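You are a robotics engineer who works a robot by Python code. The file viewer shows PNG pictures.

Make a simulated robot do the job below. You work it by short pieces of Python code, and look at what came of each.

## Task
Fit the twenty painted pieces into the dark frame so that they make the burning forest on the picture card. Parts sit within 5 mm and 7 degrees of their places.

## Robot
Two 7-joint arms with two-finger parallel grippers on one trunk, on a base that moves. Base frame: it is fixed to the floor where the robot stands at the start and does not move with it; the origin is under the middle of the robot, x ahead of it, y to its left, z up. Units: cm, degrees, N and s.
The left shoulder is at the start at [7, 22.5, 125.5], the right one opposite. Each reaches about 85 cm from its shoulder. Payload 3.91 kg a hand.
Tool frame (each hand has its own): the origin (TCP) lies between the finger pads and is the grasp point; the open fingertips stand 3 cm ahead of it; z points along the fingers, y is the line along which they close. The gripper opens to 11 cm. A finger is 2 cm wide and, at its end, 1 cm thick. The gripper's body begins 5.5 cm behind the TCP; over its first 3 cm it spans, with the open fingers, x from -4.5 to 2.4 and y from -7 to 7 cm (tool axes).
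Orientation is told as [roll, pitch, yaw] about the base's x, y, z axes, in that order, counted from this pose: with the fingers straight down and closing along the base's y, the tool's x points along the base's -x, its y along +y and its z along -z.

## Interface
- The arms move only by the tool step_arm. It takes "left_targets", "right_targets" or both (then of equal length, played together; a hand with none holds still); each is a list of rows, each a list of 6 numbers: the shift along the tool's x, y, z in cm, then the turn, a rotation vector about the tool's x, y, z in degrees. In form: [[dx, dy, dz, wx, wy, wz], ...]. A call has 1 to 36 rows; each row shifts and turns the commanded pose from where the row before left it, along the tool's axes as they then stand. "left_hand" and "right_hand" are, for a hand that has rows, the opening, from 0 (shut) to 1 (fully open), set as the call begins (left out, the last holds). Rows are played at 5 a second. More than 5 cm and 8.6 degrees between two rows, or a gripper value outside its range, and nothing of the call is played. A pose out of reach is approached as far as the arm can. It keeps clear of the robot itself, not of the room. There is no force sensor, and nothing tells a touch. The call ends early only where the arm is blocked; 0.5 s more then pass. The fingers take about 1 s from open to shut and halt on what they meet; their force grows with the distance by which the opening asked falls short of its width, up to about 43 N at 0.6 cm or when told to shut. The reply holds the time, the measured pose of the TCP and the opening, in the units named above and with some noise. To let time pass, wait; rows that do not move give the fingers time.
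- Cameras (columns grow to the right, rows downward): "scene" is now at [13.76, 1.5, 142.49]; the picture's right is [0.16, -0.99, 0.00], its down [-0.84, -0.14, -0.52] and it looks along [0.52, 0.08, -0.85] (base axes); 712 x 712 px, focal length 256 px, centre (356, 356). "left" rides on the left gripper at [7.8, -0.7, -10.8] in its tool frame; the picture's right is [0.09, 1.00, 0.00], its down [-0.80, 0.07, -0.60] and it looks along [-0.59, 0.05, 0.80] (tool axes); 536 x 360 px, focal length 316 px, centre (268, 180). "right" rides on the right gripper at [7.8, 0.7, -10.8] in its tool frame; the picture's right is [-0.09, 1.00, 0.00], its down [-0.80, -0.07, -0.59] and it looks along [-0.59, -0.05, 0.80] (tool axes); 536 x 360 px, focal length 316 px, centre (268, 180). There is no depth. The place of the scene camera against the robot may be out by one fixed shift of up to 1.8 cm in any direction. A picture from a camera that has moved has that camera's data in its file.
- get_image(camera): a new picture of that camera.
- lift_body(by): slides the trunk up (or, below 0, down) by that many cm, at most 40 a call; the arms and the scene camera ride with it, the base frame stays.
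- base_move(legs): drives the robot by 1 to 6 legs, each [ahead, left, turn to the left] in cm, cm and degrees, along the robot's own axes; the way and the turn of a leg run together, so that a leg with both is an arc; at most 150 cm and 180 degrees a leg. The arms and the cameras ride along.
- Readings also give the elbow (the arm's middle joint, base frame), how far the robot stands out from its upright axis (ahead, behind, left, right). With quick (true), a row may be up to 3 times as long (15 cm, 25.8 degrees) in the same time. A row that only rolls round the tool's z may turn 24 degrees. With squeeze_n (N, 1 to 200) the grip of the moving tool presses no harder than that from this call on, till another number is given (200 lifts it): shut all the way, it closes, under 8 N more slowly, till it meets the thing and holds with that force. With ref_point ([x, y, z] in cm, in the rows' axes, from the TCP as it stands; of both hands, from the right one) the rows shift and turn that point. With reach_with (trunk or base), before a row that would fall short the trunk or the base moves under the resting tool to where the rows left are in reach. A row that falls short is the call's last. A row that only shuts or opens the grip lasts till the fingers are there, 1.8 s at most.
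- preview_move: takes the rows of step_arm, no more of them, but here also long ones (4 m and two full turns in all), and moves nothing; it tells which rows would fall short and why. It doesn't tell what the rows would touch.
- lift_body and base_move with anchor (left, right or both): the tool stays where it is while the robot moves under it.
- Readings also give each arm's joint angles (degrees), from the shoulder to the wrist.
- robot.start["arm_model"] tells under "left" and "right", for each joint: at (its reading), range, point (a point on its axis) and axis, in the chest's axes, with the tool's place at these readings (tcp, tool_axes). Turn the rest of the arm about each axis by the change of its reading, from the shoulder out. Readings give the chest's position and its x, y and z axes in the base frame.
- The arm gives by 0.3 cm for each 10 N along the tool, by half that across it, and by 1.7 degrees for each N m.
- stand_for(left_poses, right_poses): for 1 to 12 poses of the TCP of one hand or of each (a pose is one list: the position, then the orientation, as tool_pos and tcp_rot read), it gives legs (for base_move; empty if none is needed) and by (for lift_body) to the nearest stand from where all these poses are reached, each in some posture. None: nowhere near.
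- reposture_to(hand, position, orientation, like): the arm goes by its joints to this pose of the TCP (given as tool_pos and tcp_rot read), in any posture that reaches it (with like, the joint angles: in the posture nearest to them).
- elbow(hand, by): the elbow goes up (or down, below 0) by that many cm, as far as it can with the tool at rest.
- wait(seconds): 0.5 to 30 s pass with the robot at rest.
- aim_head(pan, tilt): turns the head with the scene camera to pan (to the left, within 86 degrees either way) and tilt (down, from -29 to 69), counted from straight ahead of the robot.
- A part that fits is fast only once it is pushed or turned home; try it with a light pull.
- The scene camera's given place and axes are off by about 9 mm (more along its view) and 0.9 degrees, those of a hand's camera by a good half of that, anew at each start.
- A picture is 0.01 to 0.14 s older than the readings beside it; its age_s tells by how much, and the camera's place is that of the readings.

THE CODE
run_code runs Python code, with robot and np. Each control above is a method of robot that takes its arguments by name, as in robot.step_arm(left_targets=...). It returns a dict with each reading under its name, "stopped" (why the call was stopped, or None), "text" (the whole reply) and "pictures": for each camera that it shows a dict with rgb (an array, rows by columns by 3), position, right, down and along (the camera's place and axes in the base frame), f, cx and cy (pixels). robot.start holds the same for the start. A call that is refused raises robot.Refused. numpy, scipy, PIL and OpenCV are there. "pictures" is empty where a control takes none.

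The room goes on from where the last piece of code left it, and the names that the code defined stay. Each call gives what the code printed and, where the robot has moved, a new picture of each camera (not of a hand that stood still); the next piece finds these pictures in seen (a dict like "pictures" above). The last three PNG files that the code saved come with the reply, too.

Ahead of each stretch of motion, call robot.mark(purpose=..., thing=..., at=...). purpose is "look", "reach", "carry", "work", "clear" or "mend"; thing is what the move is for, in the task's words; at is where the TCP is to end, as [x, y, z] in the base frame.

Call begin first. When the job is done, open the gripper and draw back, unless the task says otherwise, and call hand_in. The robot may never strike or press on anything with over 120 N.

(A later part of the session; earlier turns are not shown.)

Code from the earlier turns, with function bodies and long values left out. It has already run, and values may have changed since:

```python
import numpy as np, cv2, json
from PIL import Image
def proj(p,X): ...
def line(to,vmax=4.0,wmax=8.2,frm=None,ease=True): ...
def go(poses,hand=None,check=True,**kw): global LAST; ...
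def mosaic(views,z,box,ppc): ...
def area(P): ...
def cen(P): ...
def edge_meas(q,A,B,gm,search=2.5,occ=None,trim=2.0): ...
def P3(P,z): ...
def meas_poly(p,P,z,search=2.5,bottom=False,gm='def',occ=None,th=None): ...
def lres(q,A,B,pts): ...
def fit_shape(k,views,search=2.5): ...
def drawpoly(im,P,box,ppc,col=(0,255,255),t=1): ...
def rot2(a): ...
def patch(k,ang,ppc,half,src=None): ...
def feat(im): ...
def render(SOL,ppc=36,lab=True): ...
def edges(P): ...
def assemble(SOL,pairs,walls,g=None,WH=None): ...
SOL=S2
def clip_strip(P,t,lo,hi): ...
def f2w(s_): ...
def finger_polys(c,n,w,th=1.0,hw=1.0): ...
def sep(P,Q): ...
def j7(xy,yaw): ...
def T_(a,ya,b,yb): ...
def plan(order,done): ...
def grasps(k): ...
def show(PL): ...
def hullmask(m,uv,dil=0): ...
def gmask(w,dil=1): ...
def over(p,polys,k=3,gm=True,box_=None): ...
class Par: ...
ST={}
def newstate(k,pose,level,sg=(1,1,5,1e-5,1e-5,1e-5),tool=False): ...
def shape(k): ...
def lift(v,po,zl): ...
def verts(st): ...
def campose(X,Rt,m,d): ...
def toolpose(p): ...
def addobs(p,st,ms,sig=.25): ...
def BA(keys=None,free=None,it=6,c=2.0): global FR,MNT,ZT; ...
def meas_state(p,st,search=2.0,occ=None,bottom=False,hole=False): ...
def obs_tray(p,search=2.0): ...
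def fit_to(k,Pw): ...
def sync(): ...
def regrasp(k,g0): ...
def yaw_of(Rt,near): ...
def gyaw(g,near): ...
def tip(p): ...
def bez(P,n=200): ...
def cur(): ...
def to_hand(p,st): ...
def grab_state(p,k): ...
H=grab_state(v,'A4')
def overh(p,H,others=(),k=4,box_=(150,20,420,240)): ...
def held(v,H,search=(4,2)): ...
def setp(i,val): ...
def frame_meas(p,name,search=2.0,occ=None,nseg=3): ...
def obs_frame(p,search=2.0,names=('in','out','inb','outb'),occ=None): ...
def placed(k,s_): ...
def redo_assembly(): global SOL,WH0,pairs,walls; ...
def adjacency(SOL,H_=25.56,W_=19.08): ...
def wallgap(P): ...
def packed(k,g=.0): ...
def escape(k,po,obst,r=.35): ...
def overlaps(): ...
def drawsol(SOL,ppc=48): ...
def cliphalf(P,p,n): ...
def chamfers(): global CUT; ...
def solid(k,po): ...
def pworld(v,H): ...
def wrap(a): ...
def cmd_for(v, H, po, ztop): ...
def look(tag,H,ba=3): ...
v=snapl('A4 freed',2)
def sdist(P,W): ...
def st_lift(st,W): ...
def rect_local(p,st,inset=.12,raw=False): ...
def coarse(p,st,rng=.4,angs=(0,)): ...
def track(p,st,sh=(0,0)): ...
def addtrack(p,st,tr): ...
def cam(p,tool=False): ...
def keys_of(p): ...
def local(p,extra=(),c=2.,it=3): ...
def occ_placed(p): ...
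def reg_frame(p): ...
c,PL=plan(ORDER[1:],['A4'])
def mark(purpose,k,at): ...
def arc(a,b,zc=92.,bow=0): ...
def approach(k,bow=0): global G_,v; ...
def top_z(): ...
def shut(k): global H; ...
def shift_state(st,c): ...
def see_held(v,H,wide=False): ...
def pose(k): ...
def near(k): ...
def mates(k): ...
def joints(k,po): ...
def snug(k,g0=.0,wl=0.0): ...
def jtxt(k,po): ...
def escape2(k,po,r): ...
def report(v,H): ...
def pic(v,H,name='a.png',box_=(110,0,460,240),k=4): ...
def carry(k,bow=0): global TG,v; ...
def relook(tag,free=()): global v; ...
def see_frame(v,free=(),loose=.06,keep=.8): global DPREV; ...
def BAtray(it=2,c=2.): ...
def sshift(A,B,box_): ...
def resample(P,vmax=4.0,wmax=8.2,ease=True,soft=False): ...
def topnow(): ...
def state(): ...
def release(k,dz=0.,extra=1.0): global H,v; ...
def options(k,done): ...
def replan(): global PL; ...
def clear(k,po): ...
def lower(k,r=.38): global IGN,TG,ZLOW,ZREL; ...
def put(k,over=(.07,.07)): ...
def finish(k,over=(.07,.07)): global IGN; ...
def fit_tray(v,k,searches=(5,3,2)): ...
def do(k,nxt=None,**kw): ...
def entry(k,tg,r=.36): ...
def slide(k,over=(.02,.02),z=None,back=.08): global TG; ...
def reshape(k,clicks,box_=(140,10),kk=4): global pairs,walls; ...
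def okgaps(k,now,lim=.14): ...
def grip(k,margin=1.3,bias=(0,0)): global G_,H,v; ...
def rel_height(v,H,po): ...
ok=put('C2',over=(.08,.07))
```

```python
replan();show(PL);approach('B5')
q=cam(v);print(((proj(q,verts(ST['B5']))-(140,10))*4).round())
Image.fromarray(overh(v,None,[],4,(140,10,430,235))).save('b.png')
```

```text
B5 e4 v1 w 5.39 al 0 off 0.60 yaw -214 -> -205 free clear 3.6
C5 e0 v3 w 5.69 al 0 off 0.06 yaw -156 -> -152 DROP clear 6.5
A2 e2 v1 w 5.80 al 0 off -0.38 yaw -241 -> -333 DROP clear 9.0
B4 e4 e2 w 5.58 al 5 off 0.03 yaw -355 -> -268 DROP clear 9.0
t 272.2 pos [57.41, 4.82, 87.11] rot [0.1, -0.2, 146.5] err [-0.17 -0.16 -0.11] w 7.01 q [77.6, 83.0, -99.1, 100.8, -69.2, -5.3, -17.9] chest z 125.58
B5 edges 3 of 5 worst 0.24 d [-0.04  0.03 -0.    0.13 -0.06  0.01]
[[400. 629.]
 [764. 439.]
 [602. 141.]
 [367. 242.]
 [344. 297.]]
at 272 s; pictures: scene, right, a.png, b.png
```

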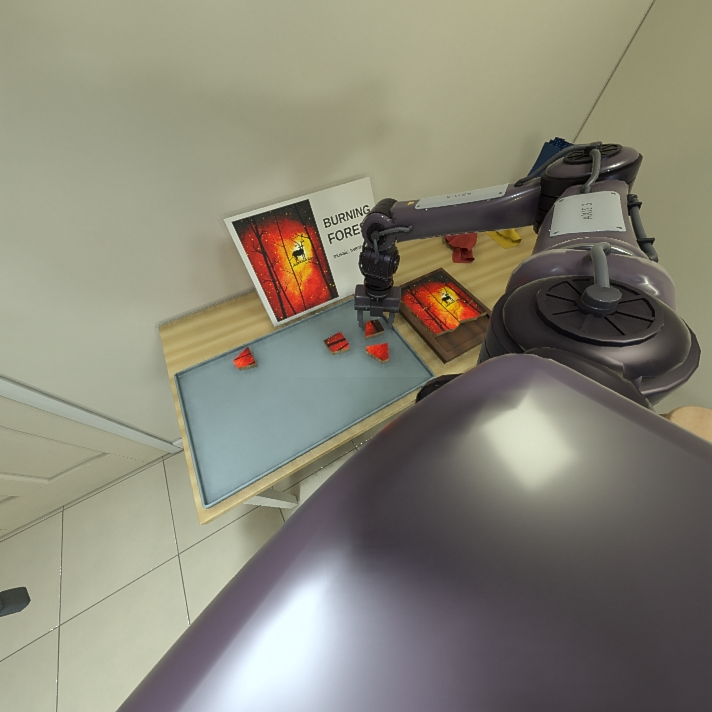

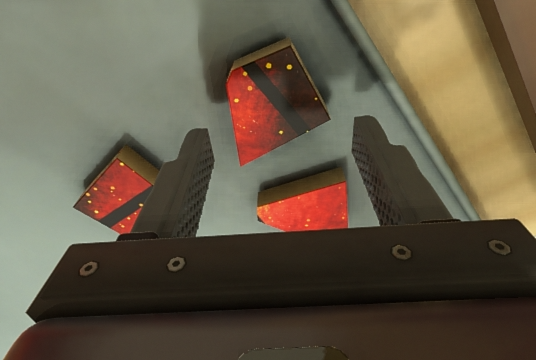

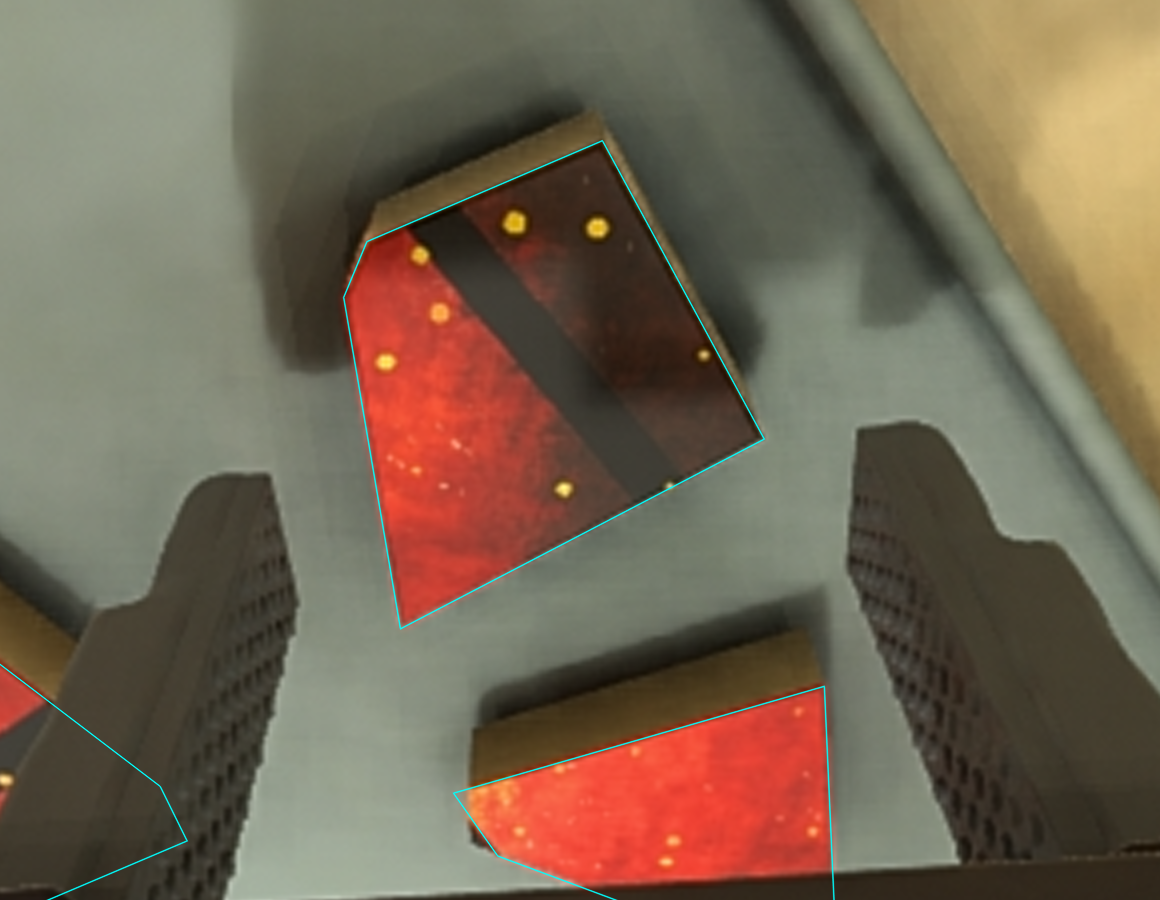

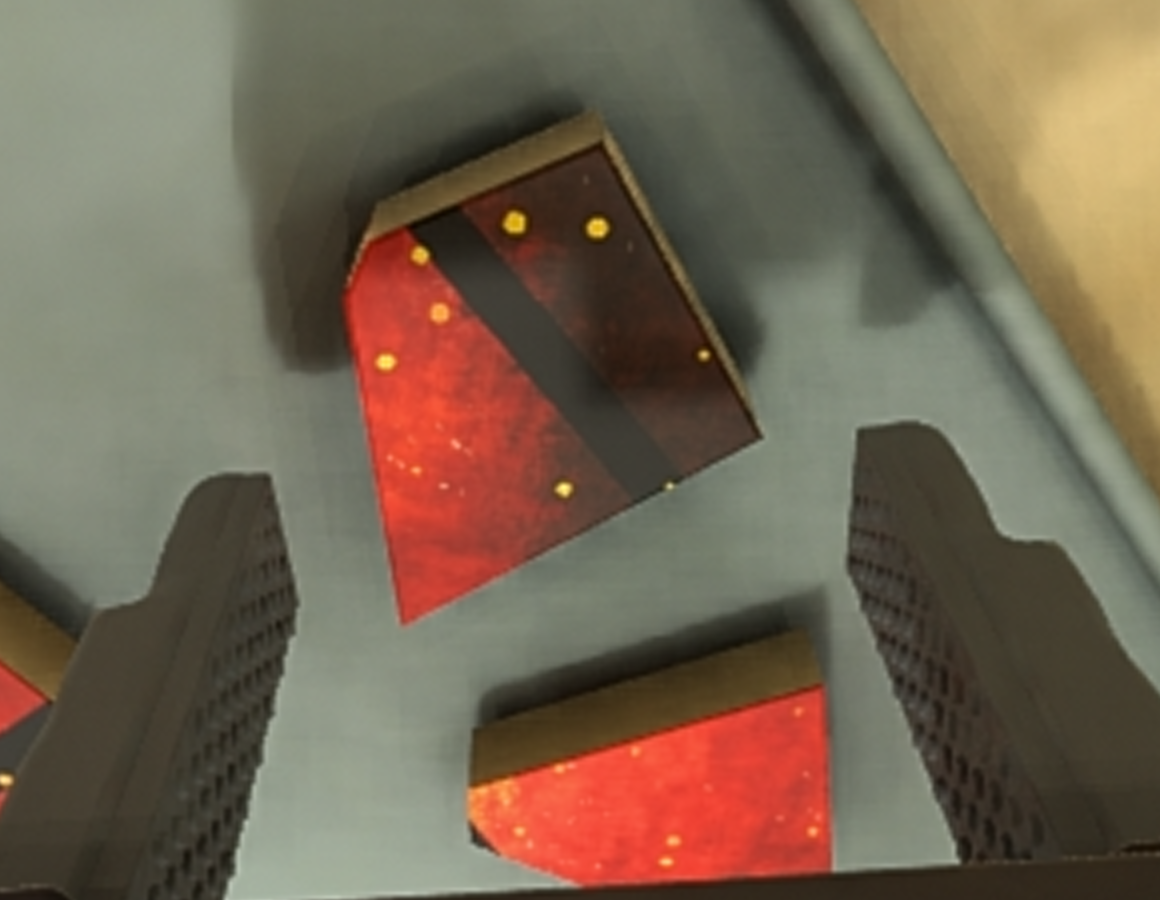

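```python
grip('B5');carry('B5')
```

```text
t 273.3 pos [57.43, 4.74, 84.75] rot [0.1, -0.3, 146.3] err [-0.25 -0.11 -0.09] w 6.72 q [74.8, 81.3, -100.4, 98.1, -65.3, -5.5, -18.6] chest z 125.57
B5 match 0.89 edges 4 worst 0.29 d [ 0.06 -0.1  -0.   -0.07 -0.01 -0.07] grip error [ 0.01 -0.08  0.01 -0.25]
t 274.9 pos [57.46, 4.75, 84.78] rot [0.1, -0.3, 146.3] err [-0.22 -0.1  -0.06] w 5.32 q [74.8, 81.2, -100.3, 98.0, -65.4, -5.6, -18.6] chest z 125.57
width 5.32 expected 5.39
target [ 43.94 -25.3    8.68] packed [ 44.17 -25.28   8.69] entry clear 0.09 A1 [-0.03 -0.  ] A3 [0.04 0.03] near [0.29 0.29] right [-0. -0.]
t 278.2 pos [42.93, -25.43, 87.95] rot [0.2, 0.0, 154.5] err [-0.29 -0.07  0.  ] w 5.32 q [70.6, 117.6, -105.1, 86.3, -58.0, 10.6, -72.1] chest z 125.3
   in hand (np.float32(0.9062053), np.float64(0.0), np.float64(-0.041666666666666664), np.float64(0.0))
   seen {'C3': (17, 0.08), 'A3': (16, 0.06), 'A1': (53, 0.07), 'D4': (51, 0.04), 'C2': (28, 0.07)} moved {} frame [0.2 0.1 0.3 0.3] d [-0.02  0.02 -0.07  0.16 -0.11 -0.02]
   B5 above [ 43.54 -25.15   8.22] top 85.28..85.31 tips 84.88 clear -0.13 | A1 [0.24 0.26] A3 [0.49 0.45] near [-0.08 -0.13] right [0.17 0.14] | hand [  -0.45   -0.51 -146.26   -2.59   -0.21   -0.15]
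at 278 s; pictures: scene, right, a.png
```

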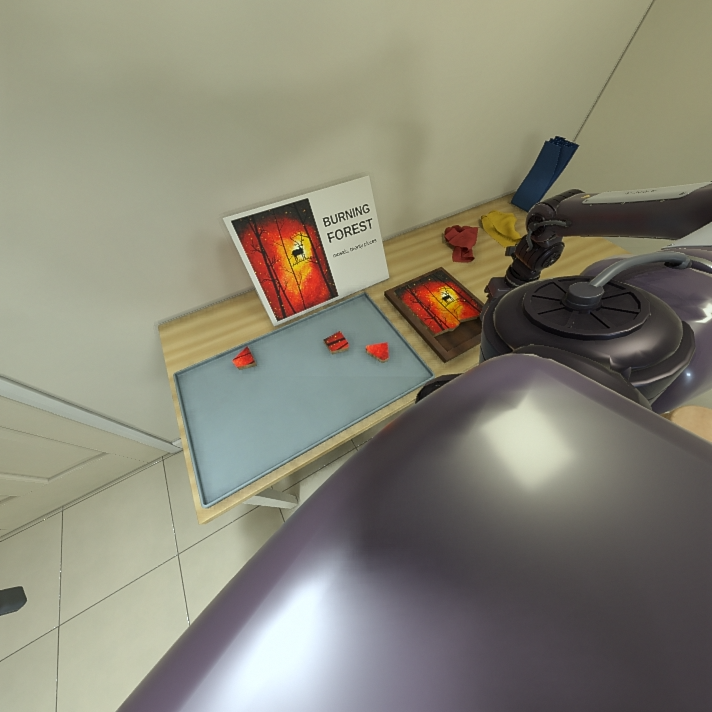

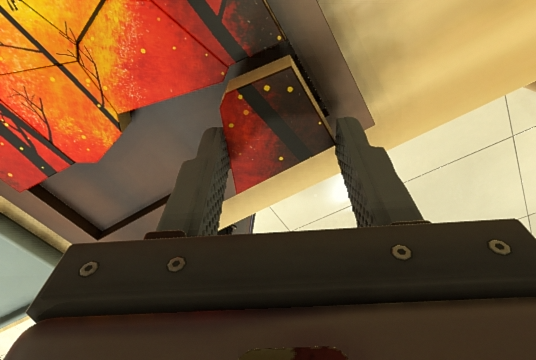

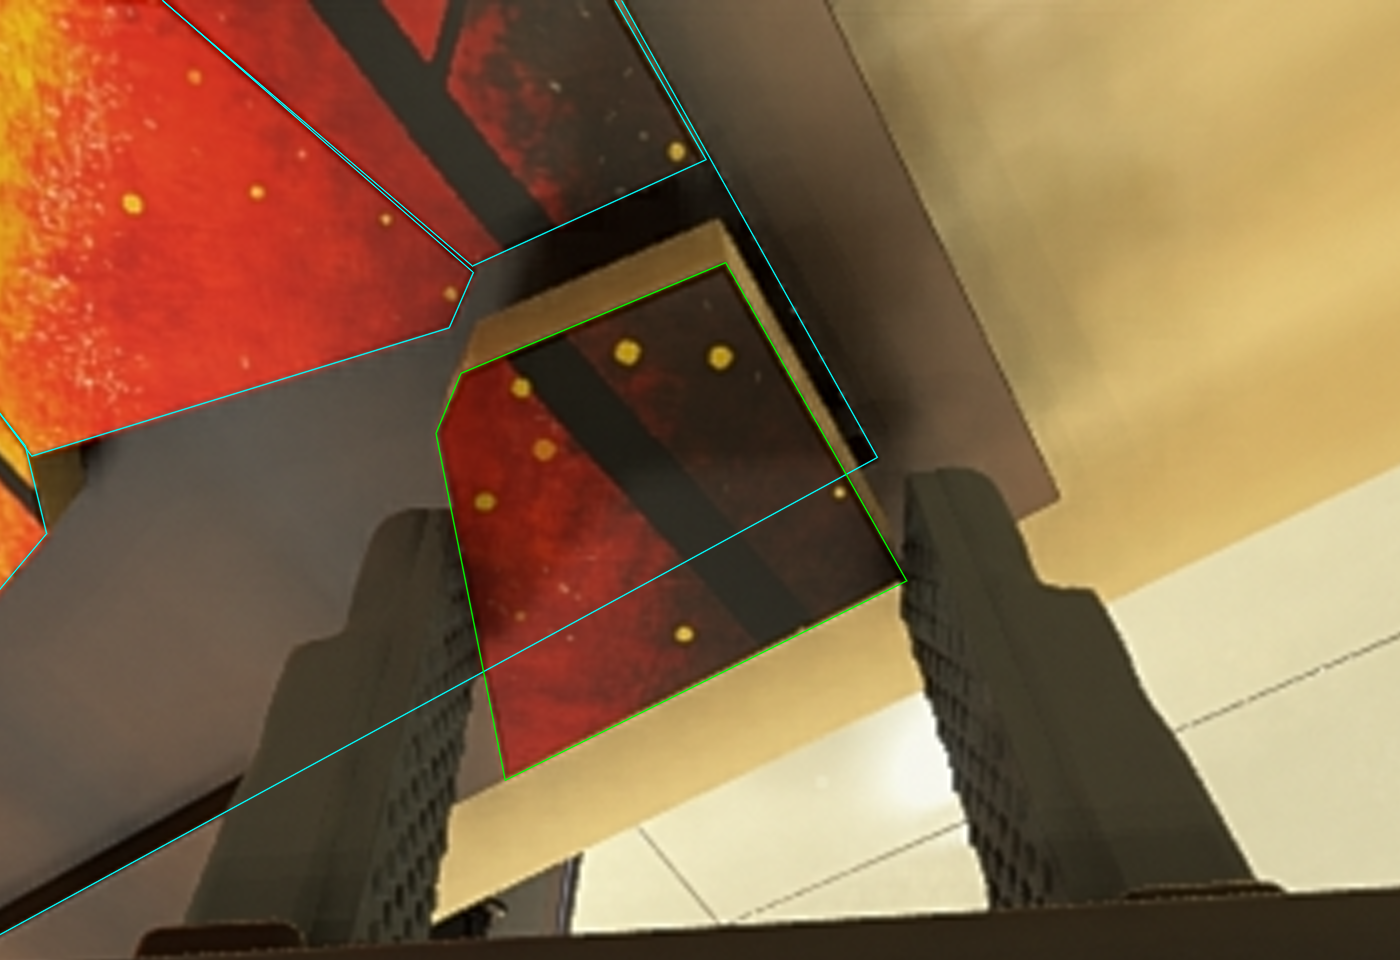

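```python
now=lower('B5');pic(v,H);print(ZLOW,ZREL,topnow(),wallgap(solid('B5',now)))
```

```text
lower by [-0.16  0.17 -1.32  0.46] entry clear 0.27 aim [ 43.38 -24.97   8.68] z 83.97 83.1
t 279.1 pos [42.97, -25.27, 86.68] rot [0.2, 0.0, 155.1] err [-0.09 -0.08  0.06] w 5.32 q [70.6, 116.3, -107.6, 85.4, -55.5, 11.0, -72.0] chest z 125.24
   seen {'C3': (9, 0.06), 'A3': (16, 0.1), 'A1': (55, 0.06), 'D4': (45, 0.07), 'C2': (13, 0.07)} moved {} frame [0.1 0.3 0.2 0.1 0.3 0.1] d [-0.2  -0.07 -0.08  0.29 -0.17 -0.09]
   B5 low [ 43.4  -25.07   8.76] top 84.01..84.04 tips 83.60 clear 0.24 | A1 [0.31 0.34] A3 [0.63 0.62] near [-0.25 -0.24] right [0.24 0.24] | hand [  -0.46   -0.51 -146.26   -2.58    0.06   -0.13]
83.97125917912753 83.1 [84.04 84.01 84.02 84.03 84.03] [21.23 13.27 -0.25  0.24]
at 279 s; pictures: scene, right, a.png
```

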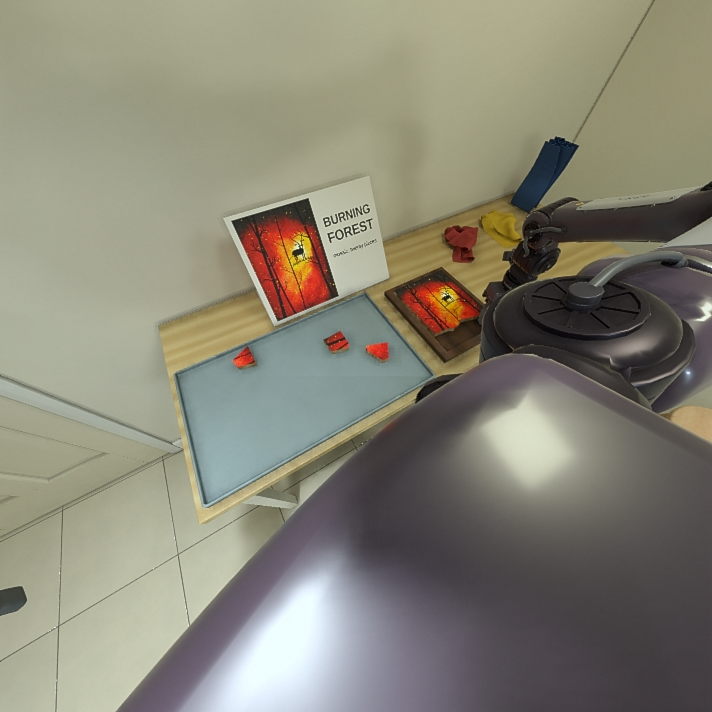

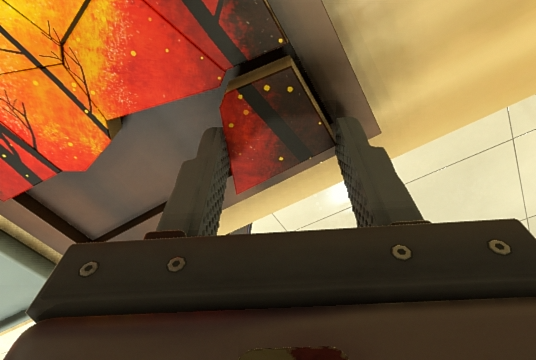

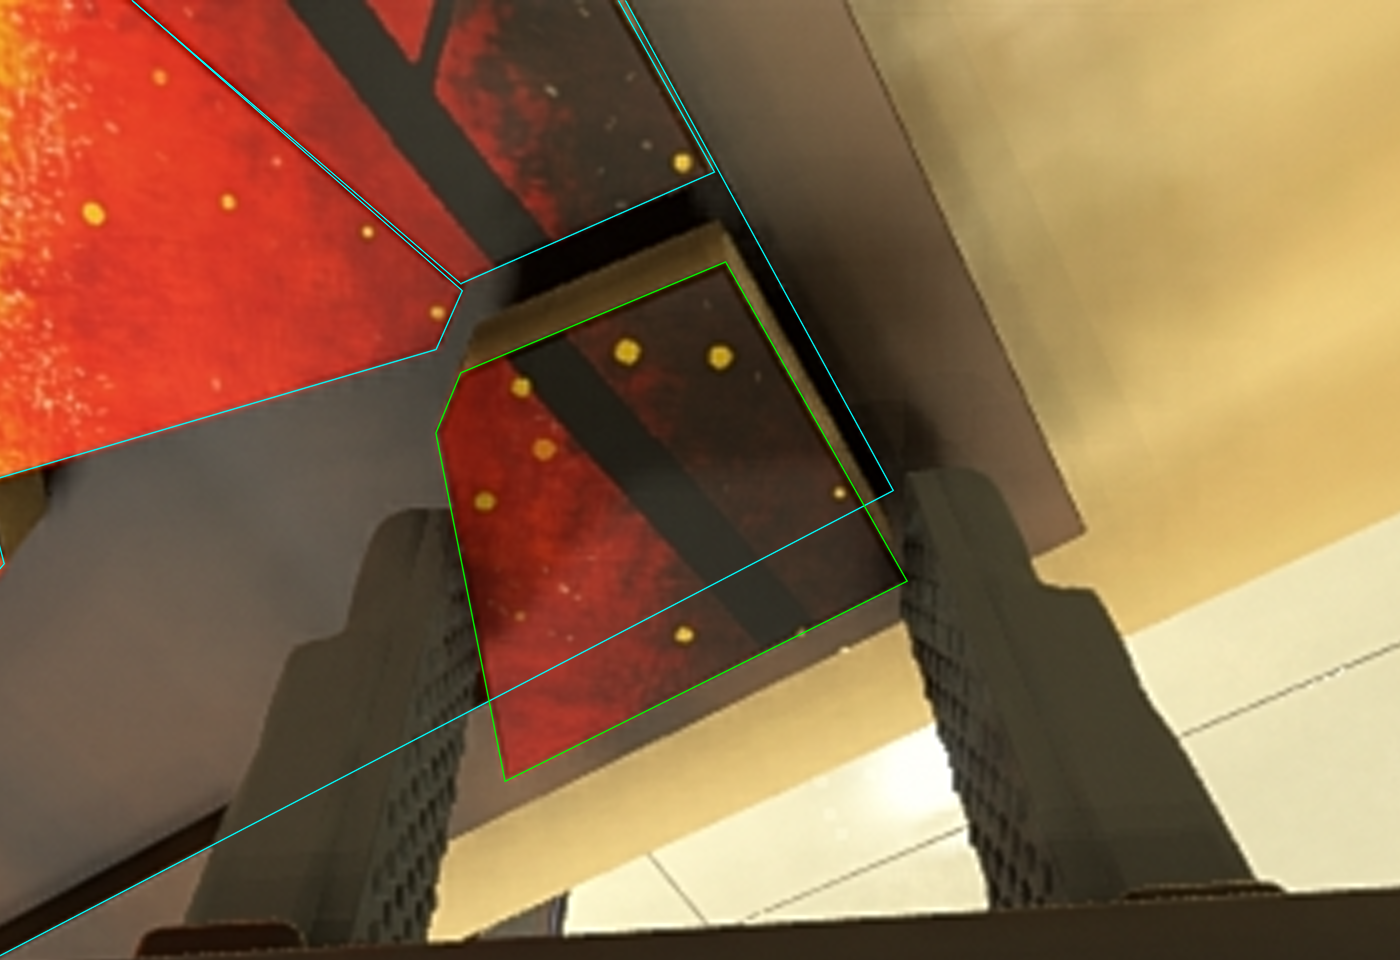

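```python
k='B5';TG=snug(k,.02);a=cur()
p1=cmd_for(v,H,np.r_[43.95,-25.22,TG[2]],topnow().mean());p2=cmd_for(v,H,np.r_[43.97,-25.22,TG[2]],83.15);p3=cmd_for(v,H,np.r_[44.17,-25.35,TG[2]],83.15)
print(p1-a,p2-a,p3-a);mark('work',k,p3)
go(list(line(p1,.25))+list(line(p2,.45,frm=p1))+[p3,p3,p3+[-.07,.05,0,0]])
now=relook('slid',near(k));pic(v,H);print(topnow(),wallgap(solid(k,now)),now-packed(k))
```

```text
[ 0.55 -0.15  0.   -0.08] [ 0.57 -0.15 -0.87 -0.08] [ 0.77 -0.28 -0.87 -0.08]
t 281.0 pos [43.5, -25.43, 85.62] rot [0.1, -0.1, 155.2] err [-0.26 -0.02 -0.13] w 5.32 q [70.6, 114.1, -109.1, 83.4, -54.0, 11.7, -71.6] chest z 125.19
   seen {'A3': (25, 0.08), 'A1': (55, 0.09), 'D4': (43, 0.08), 'C2': (11, 0.06)} moved {'A3': [0.05, -0.04, -0.44], 'A1': [0.1, 0.02, 0.62]} frame [0.1 0.2 0.1 0.2 0.5] d [-0.09 -0.14 -0.06  0.43 -0.17 -0.23]
   B5 slid [ 44.03 -25.28   8.51] top 82.97..83.02 tips 82.56 clear -0.00 | A1 [-0.    0.02] A3 [0.02 0.02] near [0.39 0.37] right [0.02 0.  ] | hand [  -0.45   -0.51 -146.46   -2.57    0.07   -0.03]
[83.02 82.97 82.97 82.99 83.  ] [20.6  13.49  0.37  0.  ] [-0.14  0.   -0.18]
at 281 s; pictures: scene, right, a.png
```

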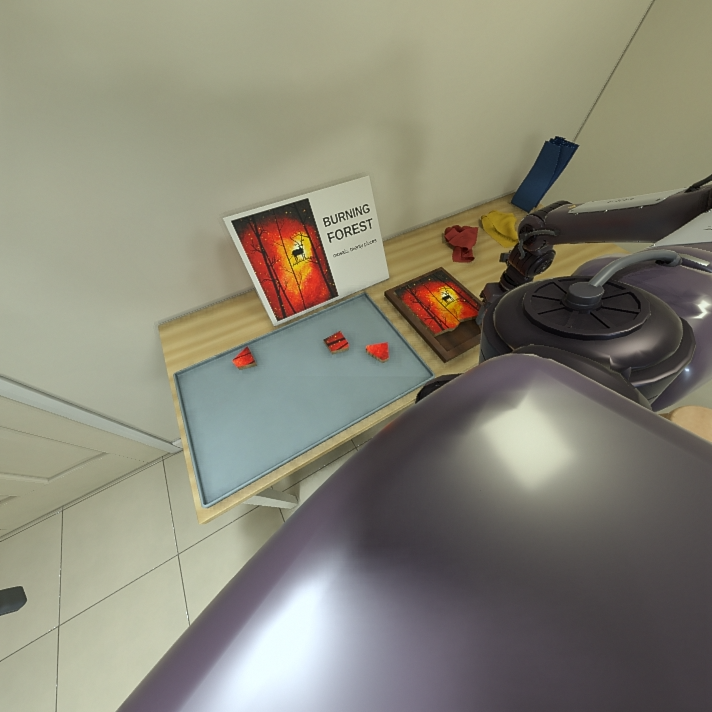

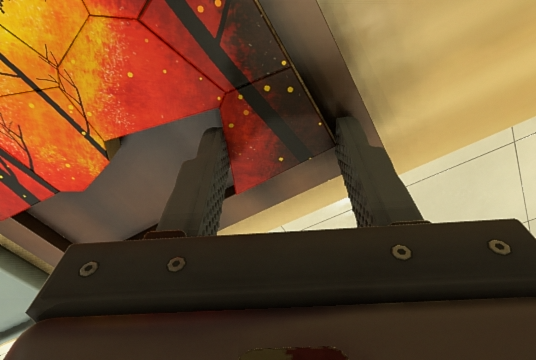

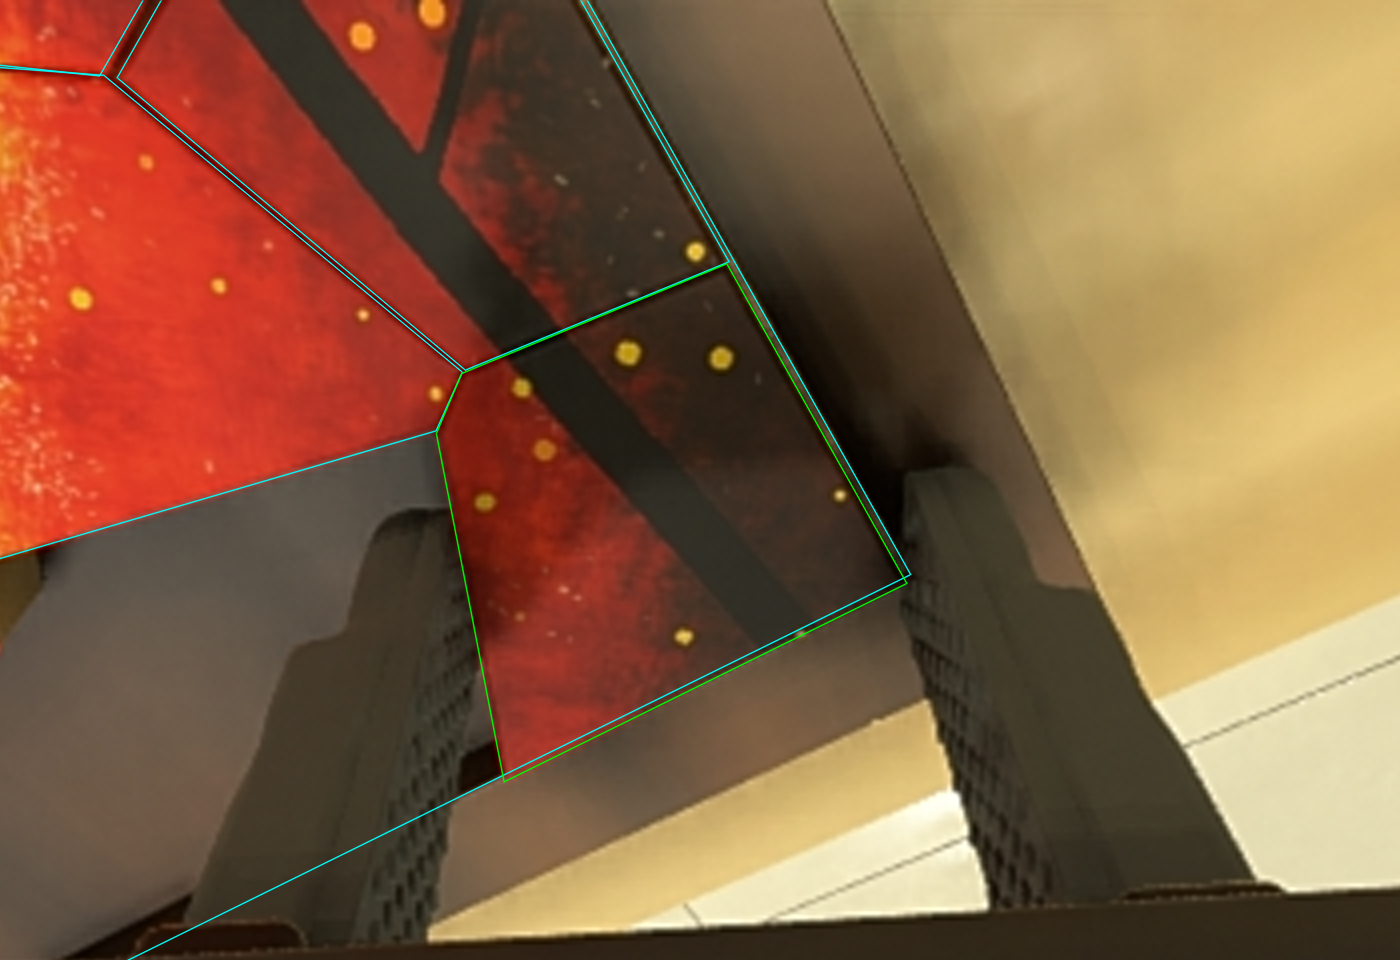

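```python
IGN=set();release('B5',dz=.1,extra=.9);state()
import shutil;shutil.copy('a.png','c.png')
d=pose('B5')-packed('B5')
if np.abs(d[:2]).max()<.3:
    replan();show(PL);approach('C5')
    q=cam(v);print(((proj(q,verts(ST['C5']))-(140,10))*4).round())
    Image.fromarray(overh(v,None,[],4,(140,10,430,235))).save('b.png')
```

```text
t 281.7 pos [43.46, -25.49, 85.77] rot [0.1, -0.2, 155.0] err [-0.3  -0.08 -0.08] w 6.23 q [70.5, 114.3, -108.8, 83.7, -54.2, 11.6, -71.6] chest z 125.19
   seen {'A3': (28, 0.11), 'A1': (51, 0.08), 'D4': (45, 0.08), 'C2': (11, 0.07)} moved {} frame [0.  0.2 0.1 0.2 0.4 0.1] d [-0.08 -0.01 -0.09  0.4  -0.21 -0.05]
   B5 laid [ 44.   -25.24   8.51] match 0.93 shift on release [-0.03  0.04  0.  ] dz,tilt [-0.03 -0.15  0.2 ] | A1 [0.01 0.03] A3 [0.06 0.06] near [0.36 0.34] right [0.06 0.04]
A5 vs packed [-0.1   0.15  0.61] D5 [0.07 0.1 ] C2 [0.07 0.1 ] C3 [0.05 0.03] left [0.25 0.33]
A3 vs packed [-0.13 -0.03  0.02] B2 [0.09 0.13] B5 [0.06 0.06] A1 [0.07 0.05] right [-0.03 -0.03]
A1 vs packed [-0.11  0.03  0.38] A3 [0.05 0.07] B2 [-0.01  0.04] C1 [0.03 0.05] C3 [ 0.07 -0.02] D4 [ 0.05 -0.  ] B5 [0.03 0.01]
D4 vs packed [-0.1   0.05  0.6 ] A1 [-0.    0.05] C2 [0.03 0.05] C3 [-0.01 -0.01]
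C2 vs packed [-0.17  0.08  0.18] D4 [0.05 0.03] A5 [0.1  0.07] left [0.35 0.36]
B5 vs packed [-0.17  0.04 -0.18] A1 [0.01 0.03] A3 [0.06 0.06] near [0.36 0.34] right [0.06 0.04]
C5 e0 v3 w 5.69 al 0 off 0.04 yaw -156 -> -152 DROP clear 6.5
A2 e2 v1 w 5.80 al 0 off -0.38 yaw -241 -> -333 DROP clear 9.0
B4 e4 e2 w 5.57 al 5 off 0.03 yaw -355 -> -268 DROP clear 9.0
t 284.6 pos [50.51, 6.99, 87.01] rot [0.1, -0.5, -156.0] err [-0.22 -0.08 -0.21] w 7.33 q [63.8, 89.5, -88.0, 116.4, -68.5, -10.7, -67.3] chest z 125.2
C5 edges 4 of 5 worst 0.23 d [ 0.03  0.01  0.08 -0.02  0.01 -0.08]
[[338. 278.]
 [398. 617.]
 [511. 652.]
 [785. 445.]
 [399. 161.]]
at 285 s; pictures: scene, right, c.png, a.png, b.png
```

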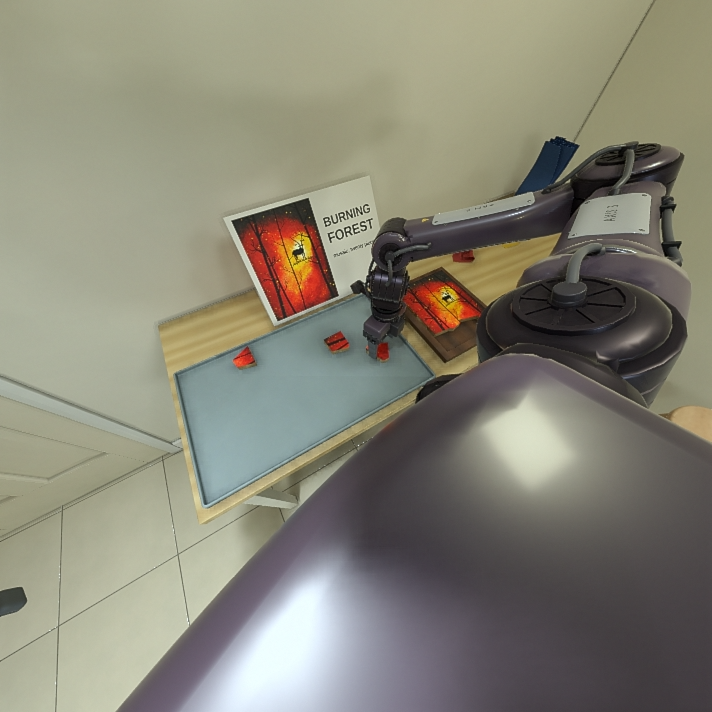

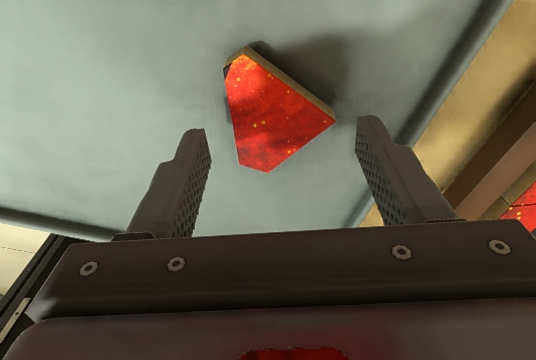

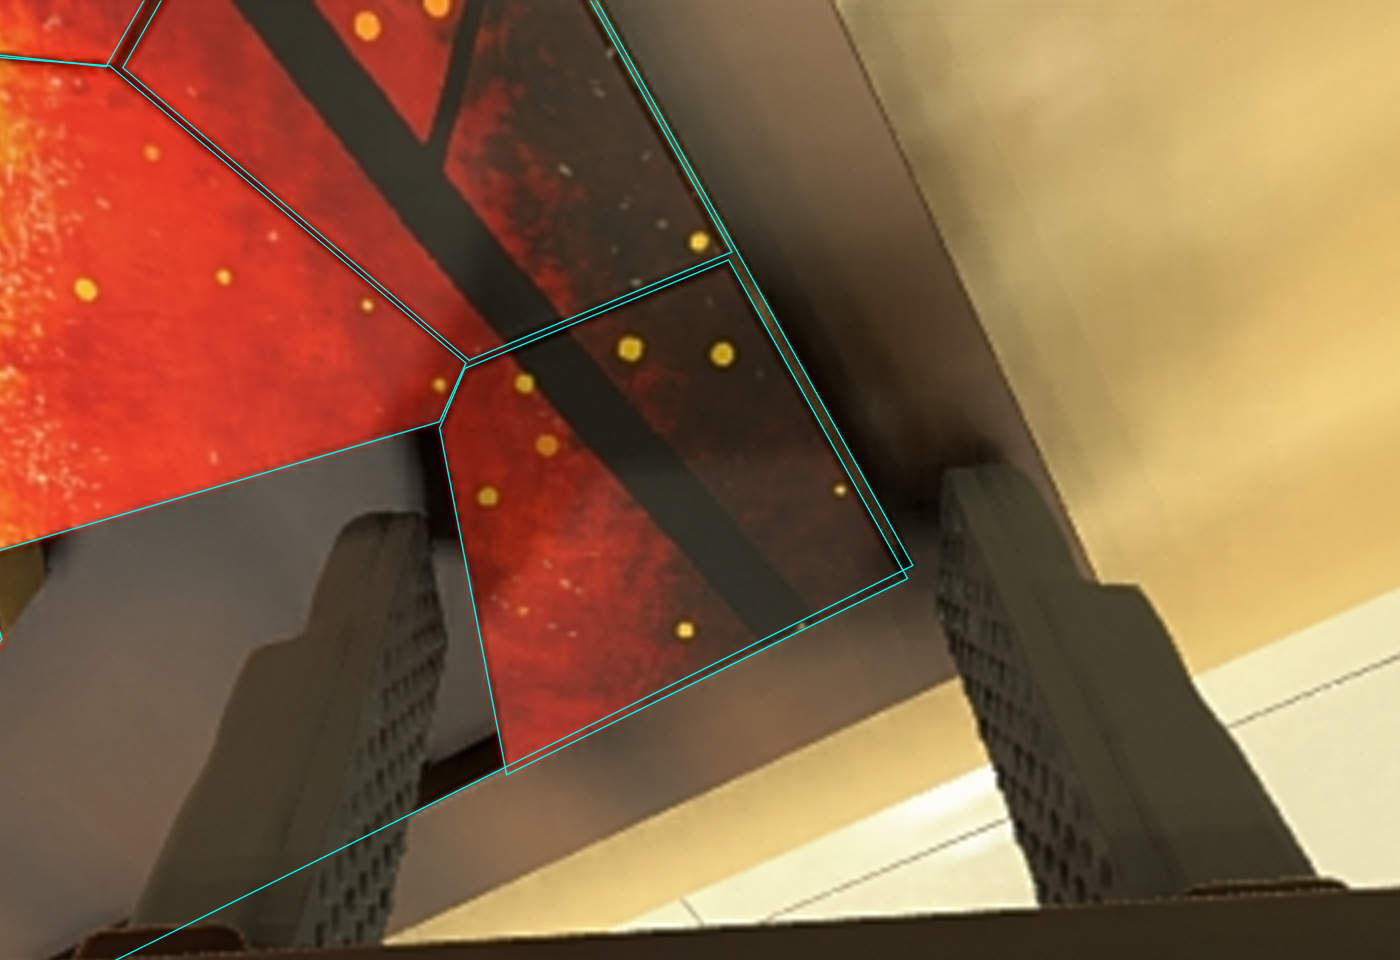

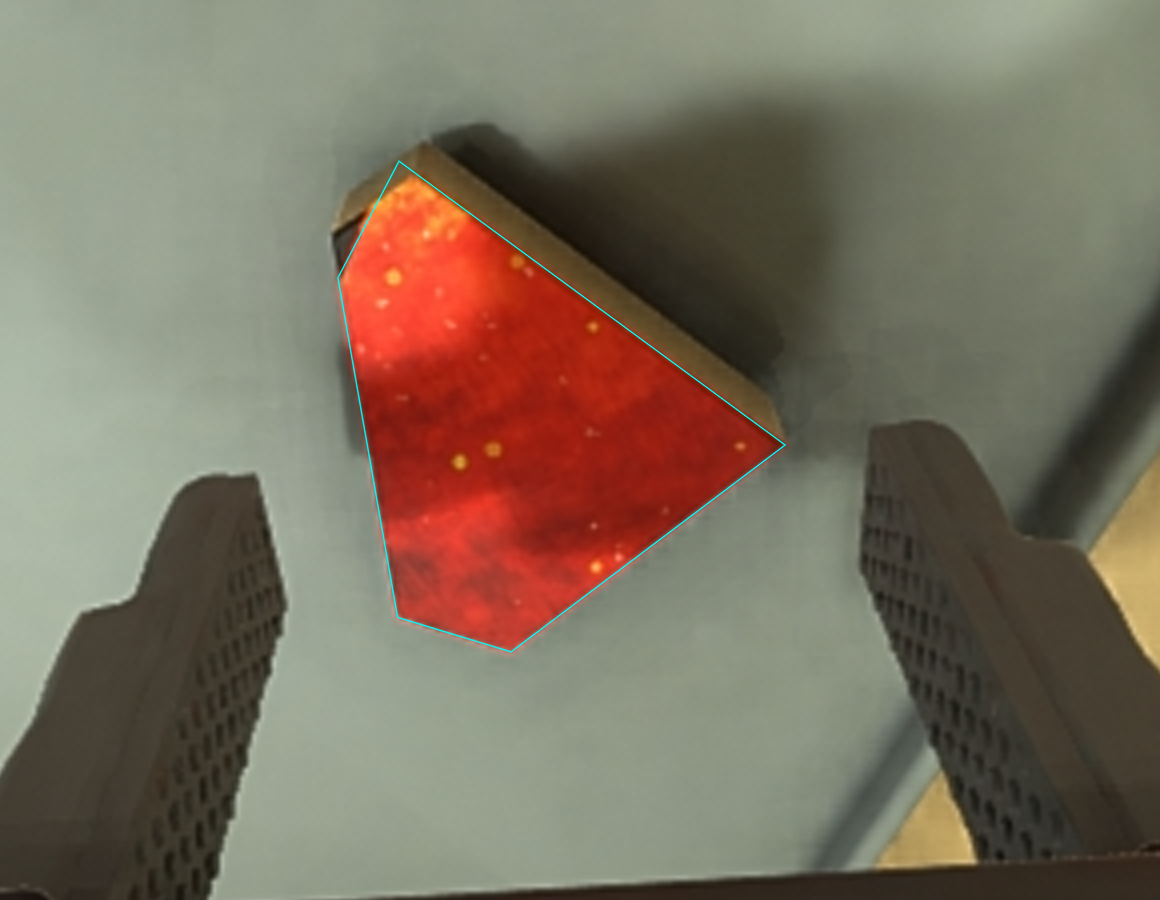

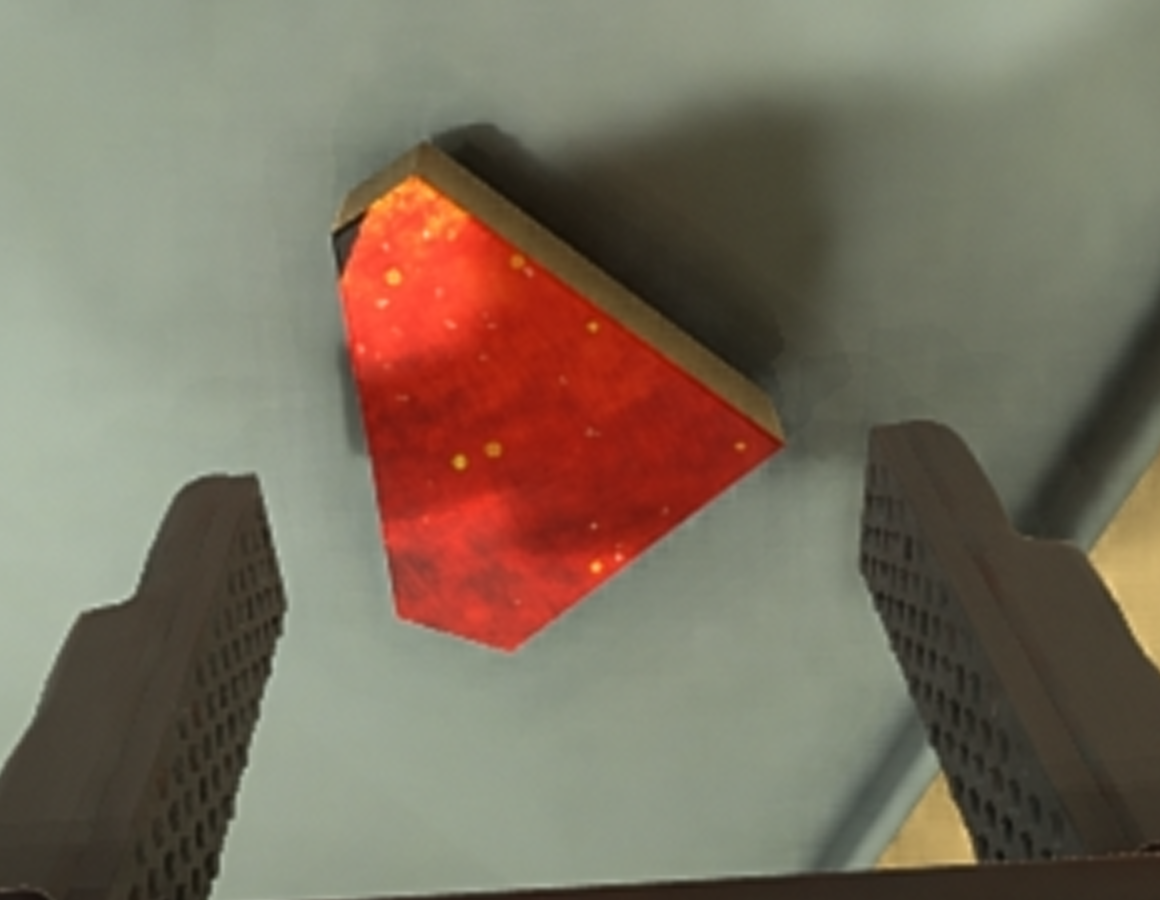

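```python
reshape('C5',[(331,234),(398,617),(511,652),(785,445),(416,174)])
replan();show(PL);print(regrasp('C5',PL['C5']['g']))
print(jtxt('C5',packed('C5')))
for k in ['C5','A2','B4']:
    print(k,(placed(k,SOL[k])).round(2).tolist())
```

```text
C5 [(0, [0.01, -0.01]), (1, [-0.0, -0.01]), (2, [-0.0, -0.01]), (3, [0.01, -0.01]), (4, [0.01, -0.01])]
(array([25.48, 19.08]), np.float64(0.0071033299379020115))
C5 e0 v3 w 5.67 al 0 off 0.02 yaw -156 -> -152 DROP clear 6.5
A2 e2 v1 w 5.80 al 0 off -0.38 yaw -241 -> -333 DROP clear 9.0
B4 e4 e2 w 5.57 al 5 off 0.03 yaw -355 -> -268 DROP clear 9.0
{'e': 0, 'c': array([50.64,  6.82]), 'n': array([-0.41,  0.91]), 'w': np.float64(5.665921990232308), 'al': 0, 'mg': np.float64(0.7540340573100721), 'off': np.float64(0.02497483564956582), 'kind': 'v', 'far': 3, 'cost': np.float64(0.003946880327593006)}
D4 [-0.05 -0.05] A1 [-0.08 -0.13] B5 [0.02 0.06] near [0.51 0.51]
C5 [[-7.6, 0.77], [-12.74, -1.71], [-12.75, -3.51], [-8.15, -5.79], [-6.56, 0.03]]
A2 [[-8.14, 3.52], [-12.73, 4.75], [-12.73, -1.68], [-7.61, 0.76]]
B4 [[-12.74, 4.79], [-8.13, 3.5], [-7.44, 4.59], [-7.02, 9.54], [-12.73, 9.53]]
at 285 s; pictures: a.png
```

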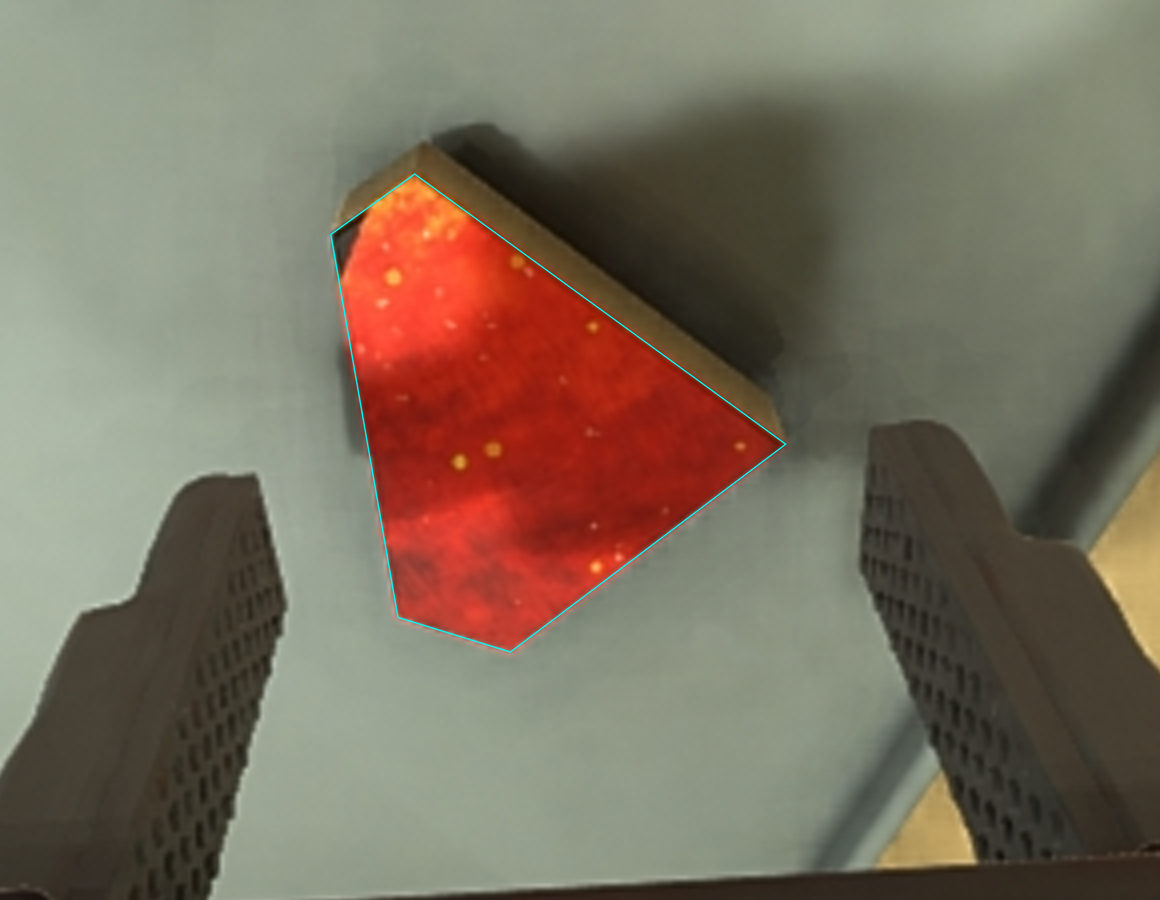

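```python
k='C5';IGN={1,2};TG=snug(k);print(TG,packed(k),jtxt(k,TG))
for r in (.4,.6,.8,1.0,1.2,1.4,1.6,1.9):
    best=max(((clear(k,TG+[r*np.cos(a),r*np.sin(a),0]),a) for a in np.radians(np.arange(100,200,1.))))
    po=TG+[r*np.cos(best[1]),r*np.sin(best[1]),0]
    print(r,round(best[0],2),np.degrees(best[1]).round(),po,{o:round(sep(solid(k,po),solid(o,pose(o))),2) for o in near(k)},wallgap(solid(k,po))[2].round(2))
IGN=set()
```

```text
[ 44.98 -20.58   3.46] [ 45.11 -20.6    3.46] D4 [-0.01 -0.  ] A1 [ 0.05 -0.  ] B5 [-0.01  0.03] near [0.39 0.38]
0.4 0.03 151.0 [ 44.63 -20.38   3.46] {'A3': np.float64(1.16), 'A1': np.float64(0.38), 'D4': np.float64(0.03), 'B5': np.float64(0.03)} 0.04
0.6 0.04 151.0 [ 44.46 -20.28   3.46] {'A3': np.float64(1.3), 'A1': np.float64(0.58), 'D4': np.float64(0.04), 'B5': np.float64(0.04)} -0.13
0.8 0.06 151.0 [ 44.28 -20.19   3.46] {'A3': np.float64(1.44), 'A1': np.float64(0.77), 'D4': np.float64(0.06), 'B5': np.float64(0.06)} -0.31
1.0 0.07 151.0 [ 44.11 -20.09   3.46] {'A3': np.float64(1.59), 'A1': np.float64(0.96), 'D4': np.float64(0.08), 'B5': np.float64(0.07)} -0.48
1.2 0.09 151.0 [ 43.93 -19.99   3.46] {'A3': np.float64(1.79), 'A1': np.float64(1.15), 'D4': np.float64(0.1), 'B5': np.float64(0.09)} -0.65
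1.4 0.15 148.0 [ 43.8  -19.83   3.46] {'A3': np.float64(1.96), 'A1': np.float64(1.32), 'D4': np.float64(0.15), 'B5': np.float64(0.18)} -0.78
1.6 0.25 146.0 [ 43.66 -19.68   3.46] {'A3': np.float64(2.13), 'A1': np.float64(1.5), 'D4': np.float64(0.25), 'B5': np.float64(0.26)} -0.92
1.9 0.38 143.0 [ 43.47 -19.43   3.46] {'A3': np.float64(2.41), 'A1': np.float64(1.74), 'D4': np.float64(0.38), 'B5': np.float64(0.4)} -1.1
at 285 s; pictures: none, as the robot has not moved
```

```python
entry0=entry
def entry(k,tg,r=.36):
    global IGN
    if k in EOFF:
        keep=IGN;IGN={1,2};po=tg+np.r_[EOFF[k],0];c=clear(k,po);IGN=keep;return po,c
    return entry0(k,tg,r)
EOFF={'C5':1.68*np.array([np.cos(np.radians(145.5)),np.sin(np.radians(145.5))])}
grip('C5');carry('C5')
```

```text
t 285.9 pos [50.62, 6.77, 85.01] rot [-0.1, 0.0, -156.2] err [-0.27 -0.15  0.08] w 6.96 q [61.4, 88.5, -89.7, 114.3, -64.0, -11.9, -69.0] chest z 125.2
C5 match 0.83 edges 5 worst 0.07 d [-0.08  0.   -0.08 -0.01 -0.05  0.06] grip error [-0.1  -0.05  0.19 -0.23]
t 288.3 pos [50.67, 6.8, 85.01] rot [-0.1, -0.2, -156.0] err [-0.22 -0.12  0.08] w 5.61 q [61.4, 88.2, -89.5, 114.1, -64.3, -11.8, -69.0] chest z 125.2
width 5.61 expected 5.67
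target [ 44.98 -20.58   3.49] packed [ 45.11 -20.6    3.47] entry clear 0.28 D4 [-0.01 -0.  ] A1 [ 0.05 -0.  ] B5 [-0.    0.03] near [0.38 0.38]
t 291.8 pos [43.65, -20.46, 88.13] rot [0.0, -0.2, -152.6] err [-0.39 -0.21 -0.  ] w 5.61 q [68.3, 118.2, -102.5, 96.2, -57.5, 6.6, -116.6] chest z 125.51
   in hand (np.float32(0.7994905), np.float64(-0.041666666666666664), np.float64(0.041666666666666664), np.float64(0.0))
   seen {'A3': (42, 0.11), 'A1': (38, 0.1), 'D4': (13, 0.07), 'B5': (16, 0.06)} moved {} frame [0.1 0.2 0.2 0.3 0.6 0.2 0.  0.  0. ] d [-0.02  0.12 -0.    0.23 -0.33 -0.25]
   C5 above [ 43.28 -19.55   3.26] top 85.35..85.37 tips 85.13 clear -1.29 | D4 [0.09 0.09] A1 [1.96 1.89] B5 [0.21 0.23] near [-1.28 -1.29] | hand [ -0.04  -0.87 156.11  -2.77   0.01   0.07]
at 292 s; pictures: scene, right, a.png
```

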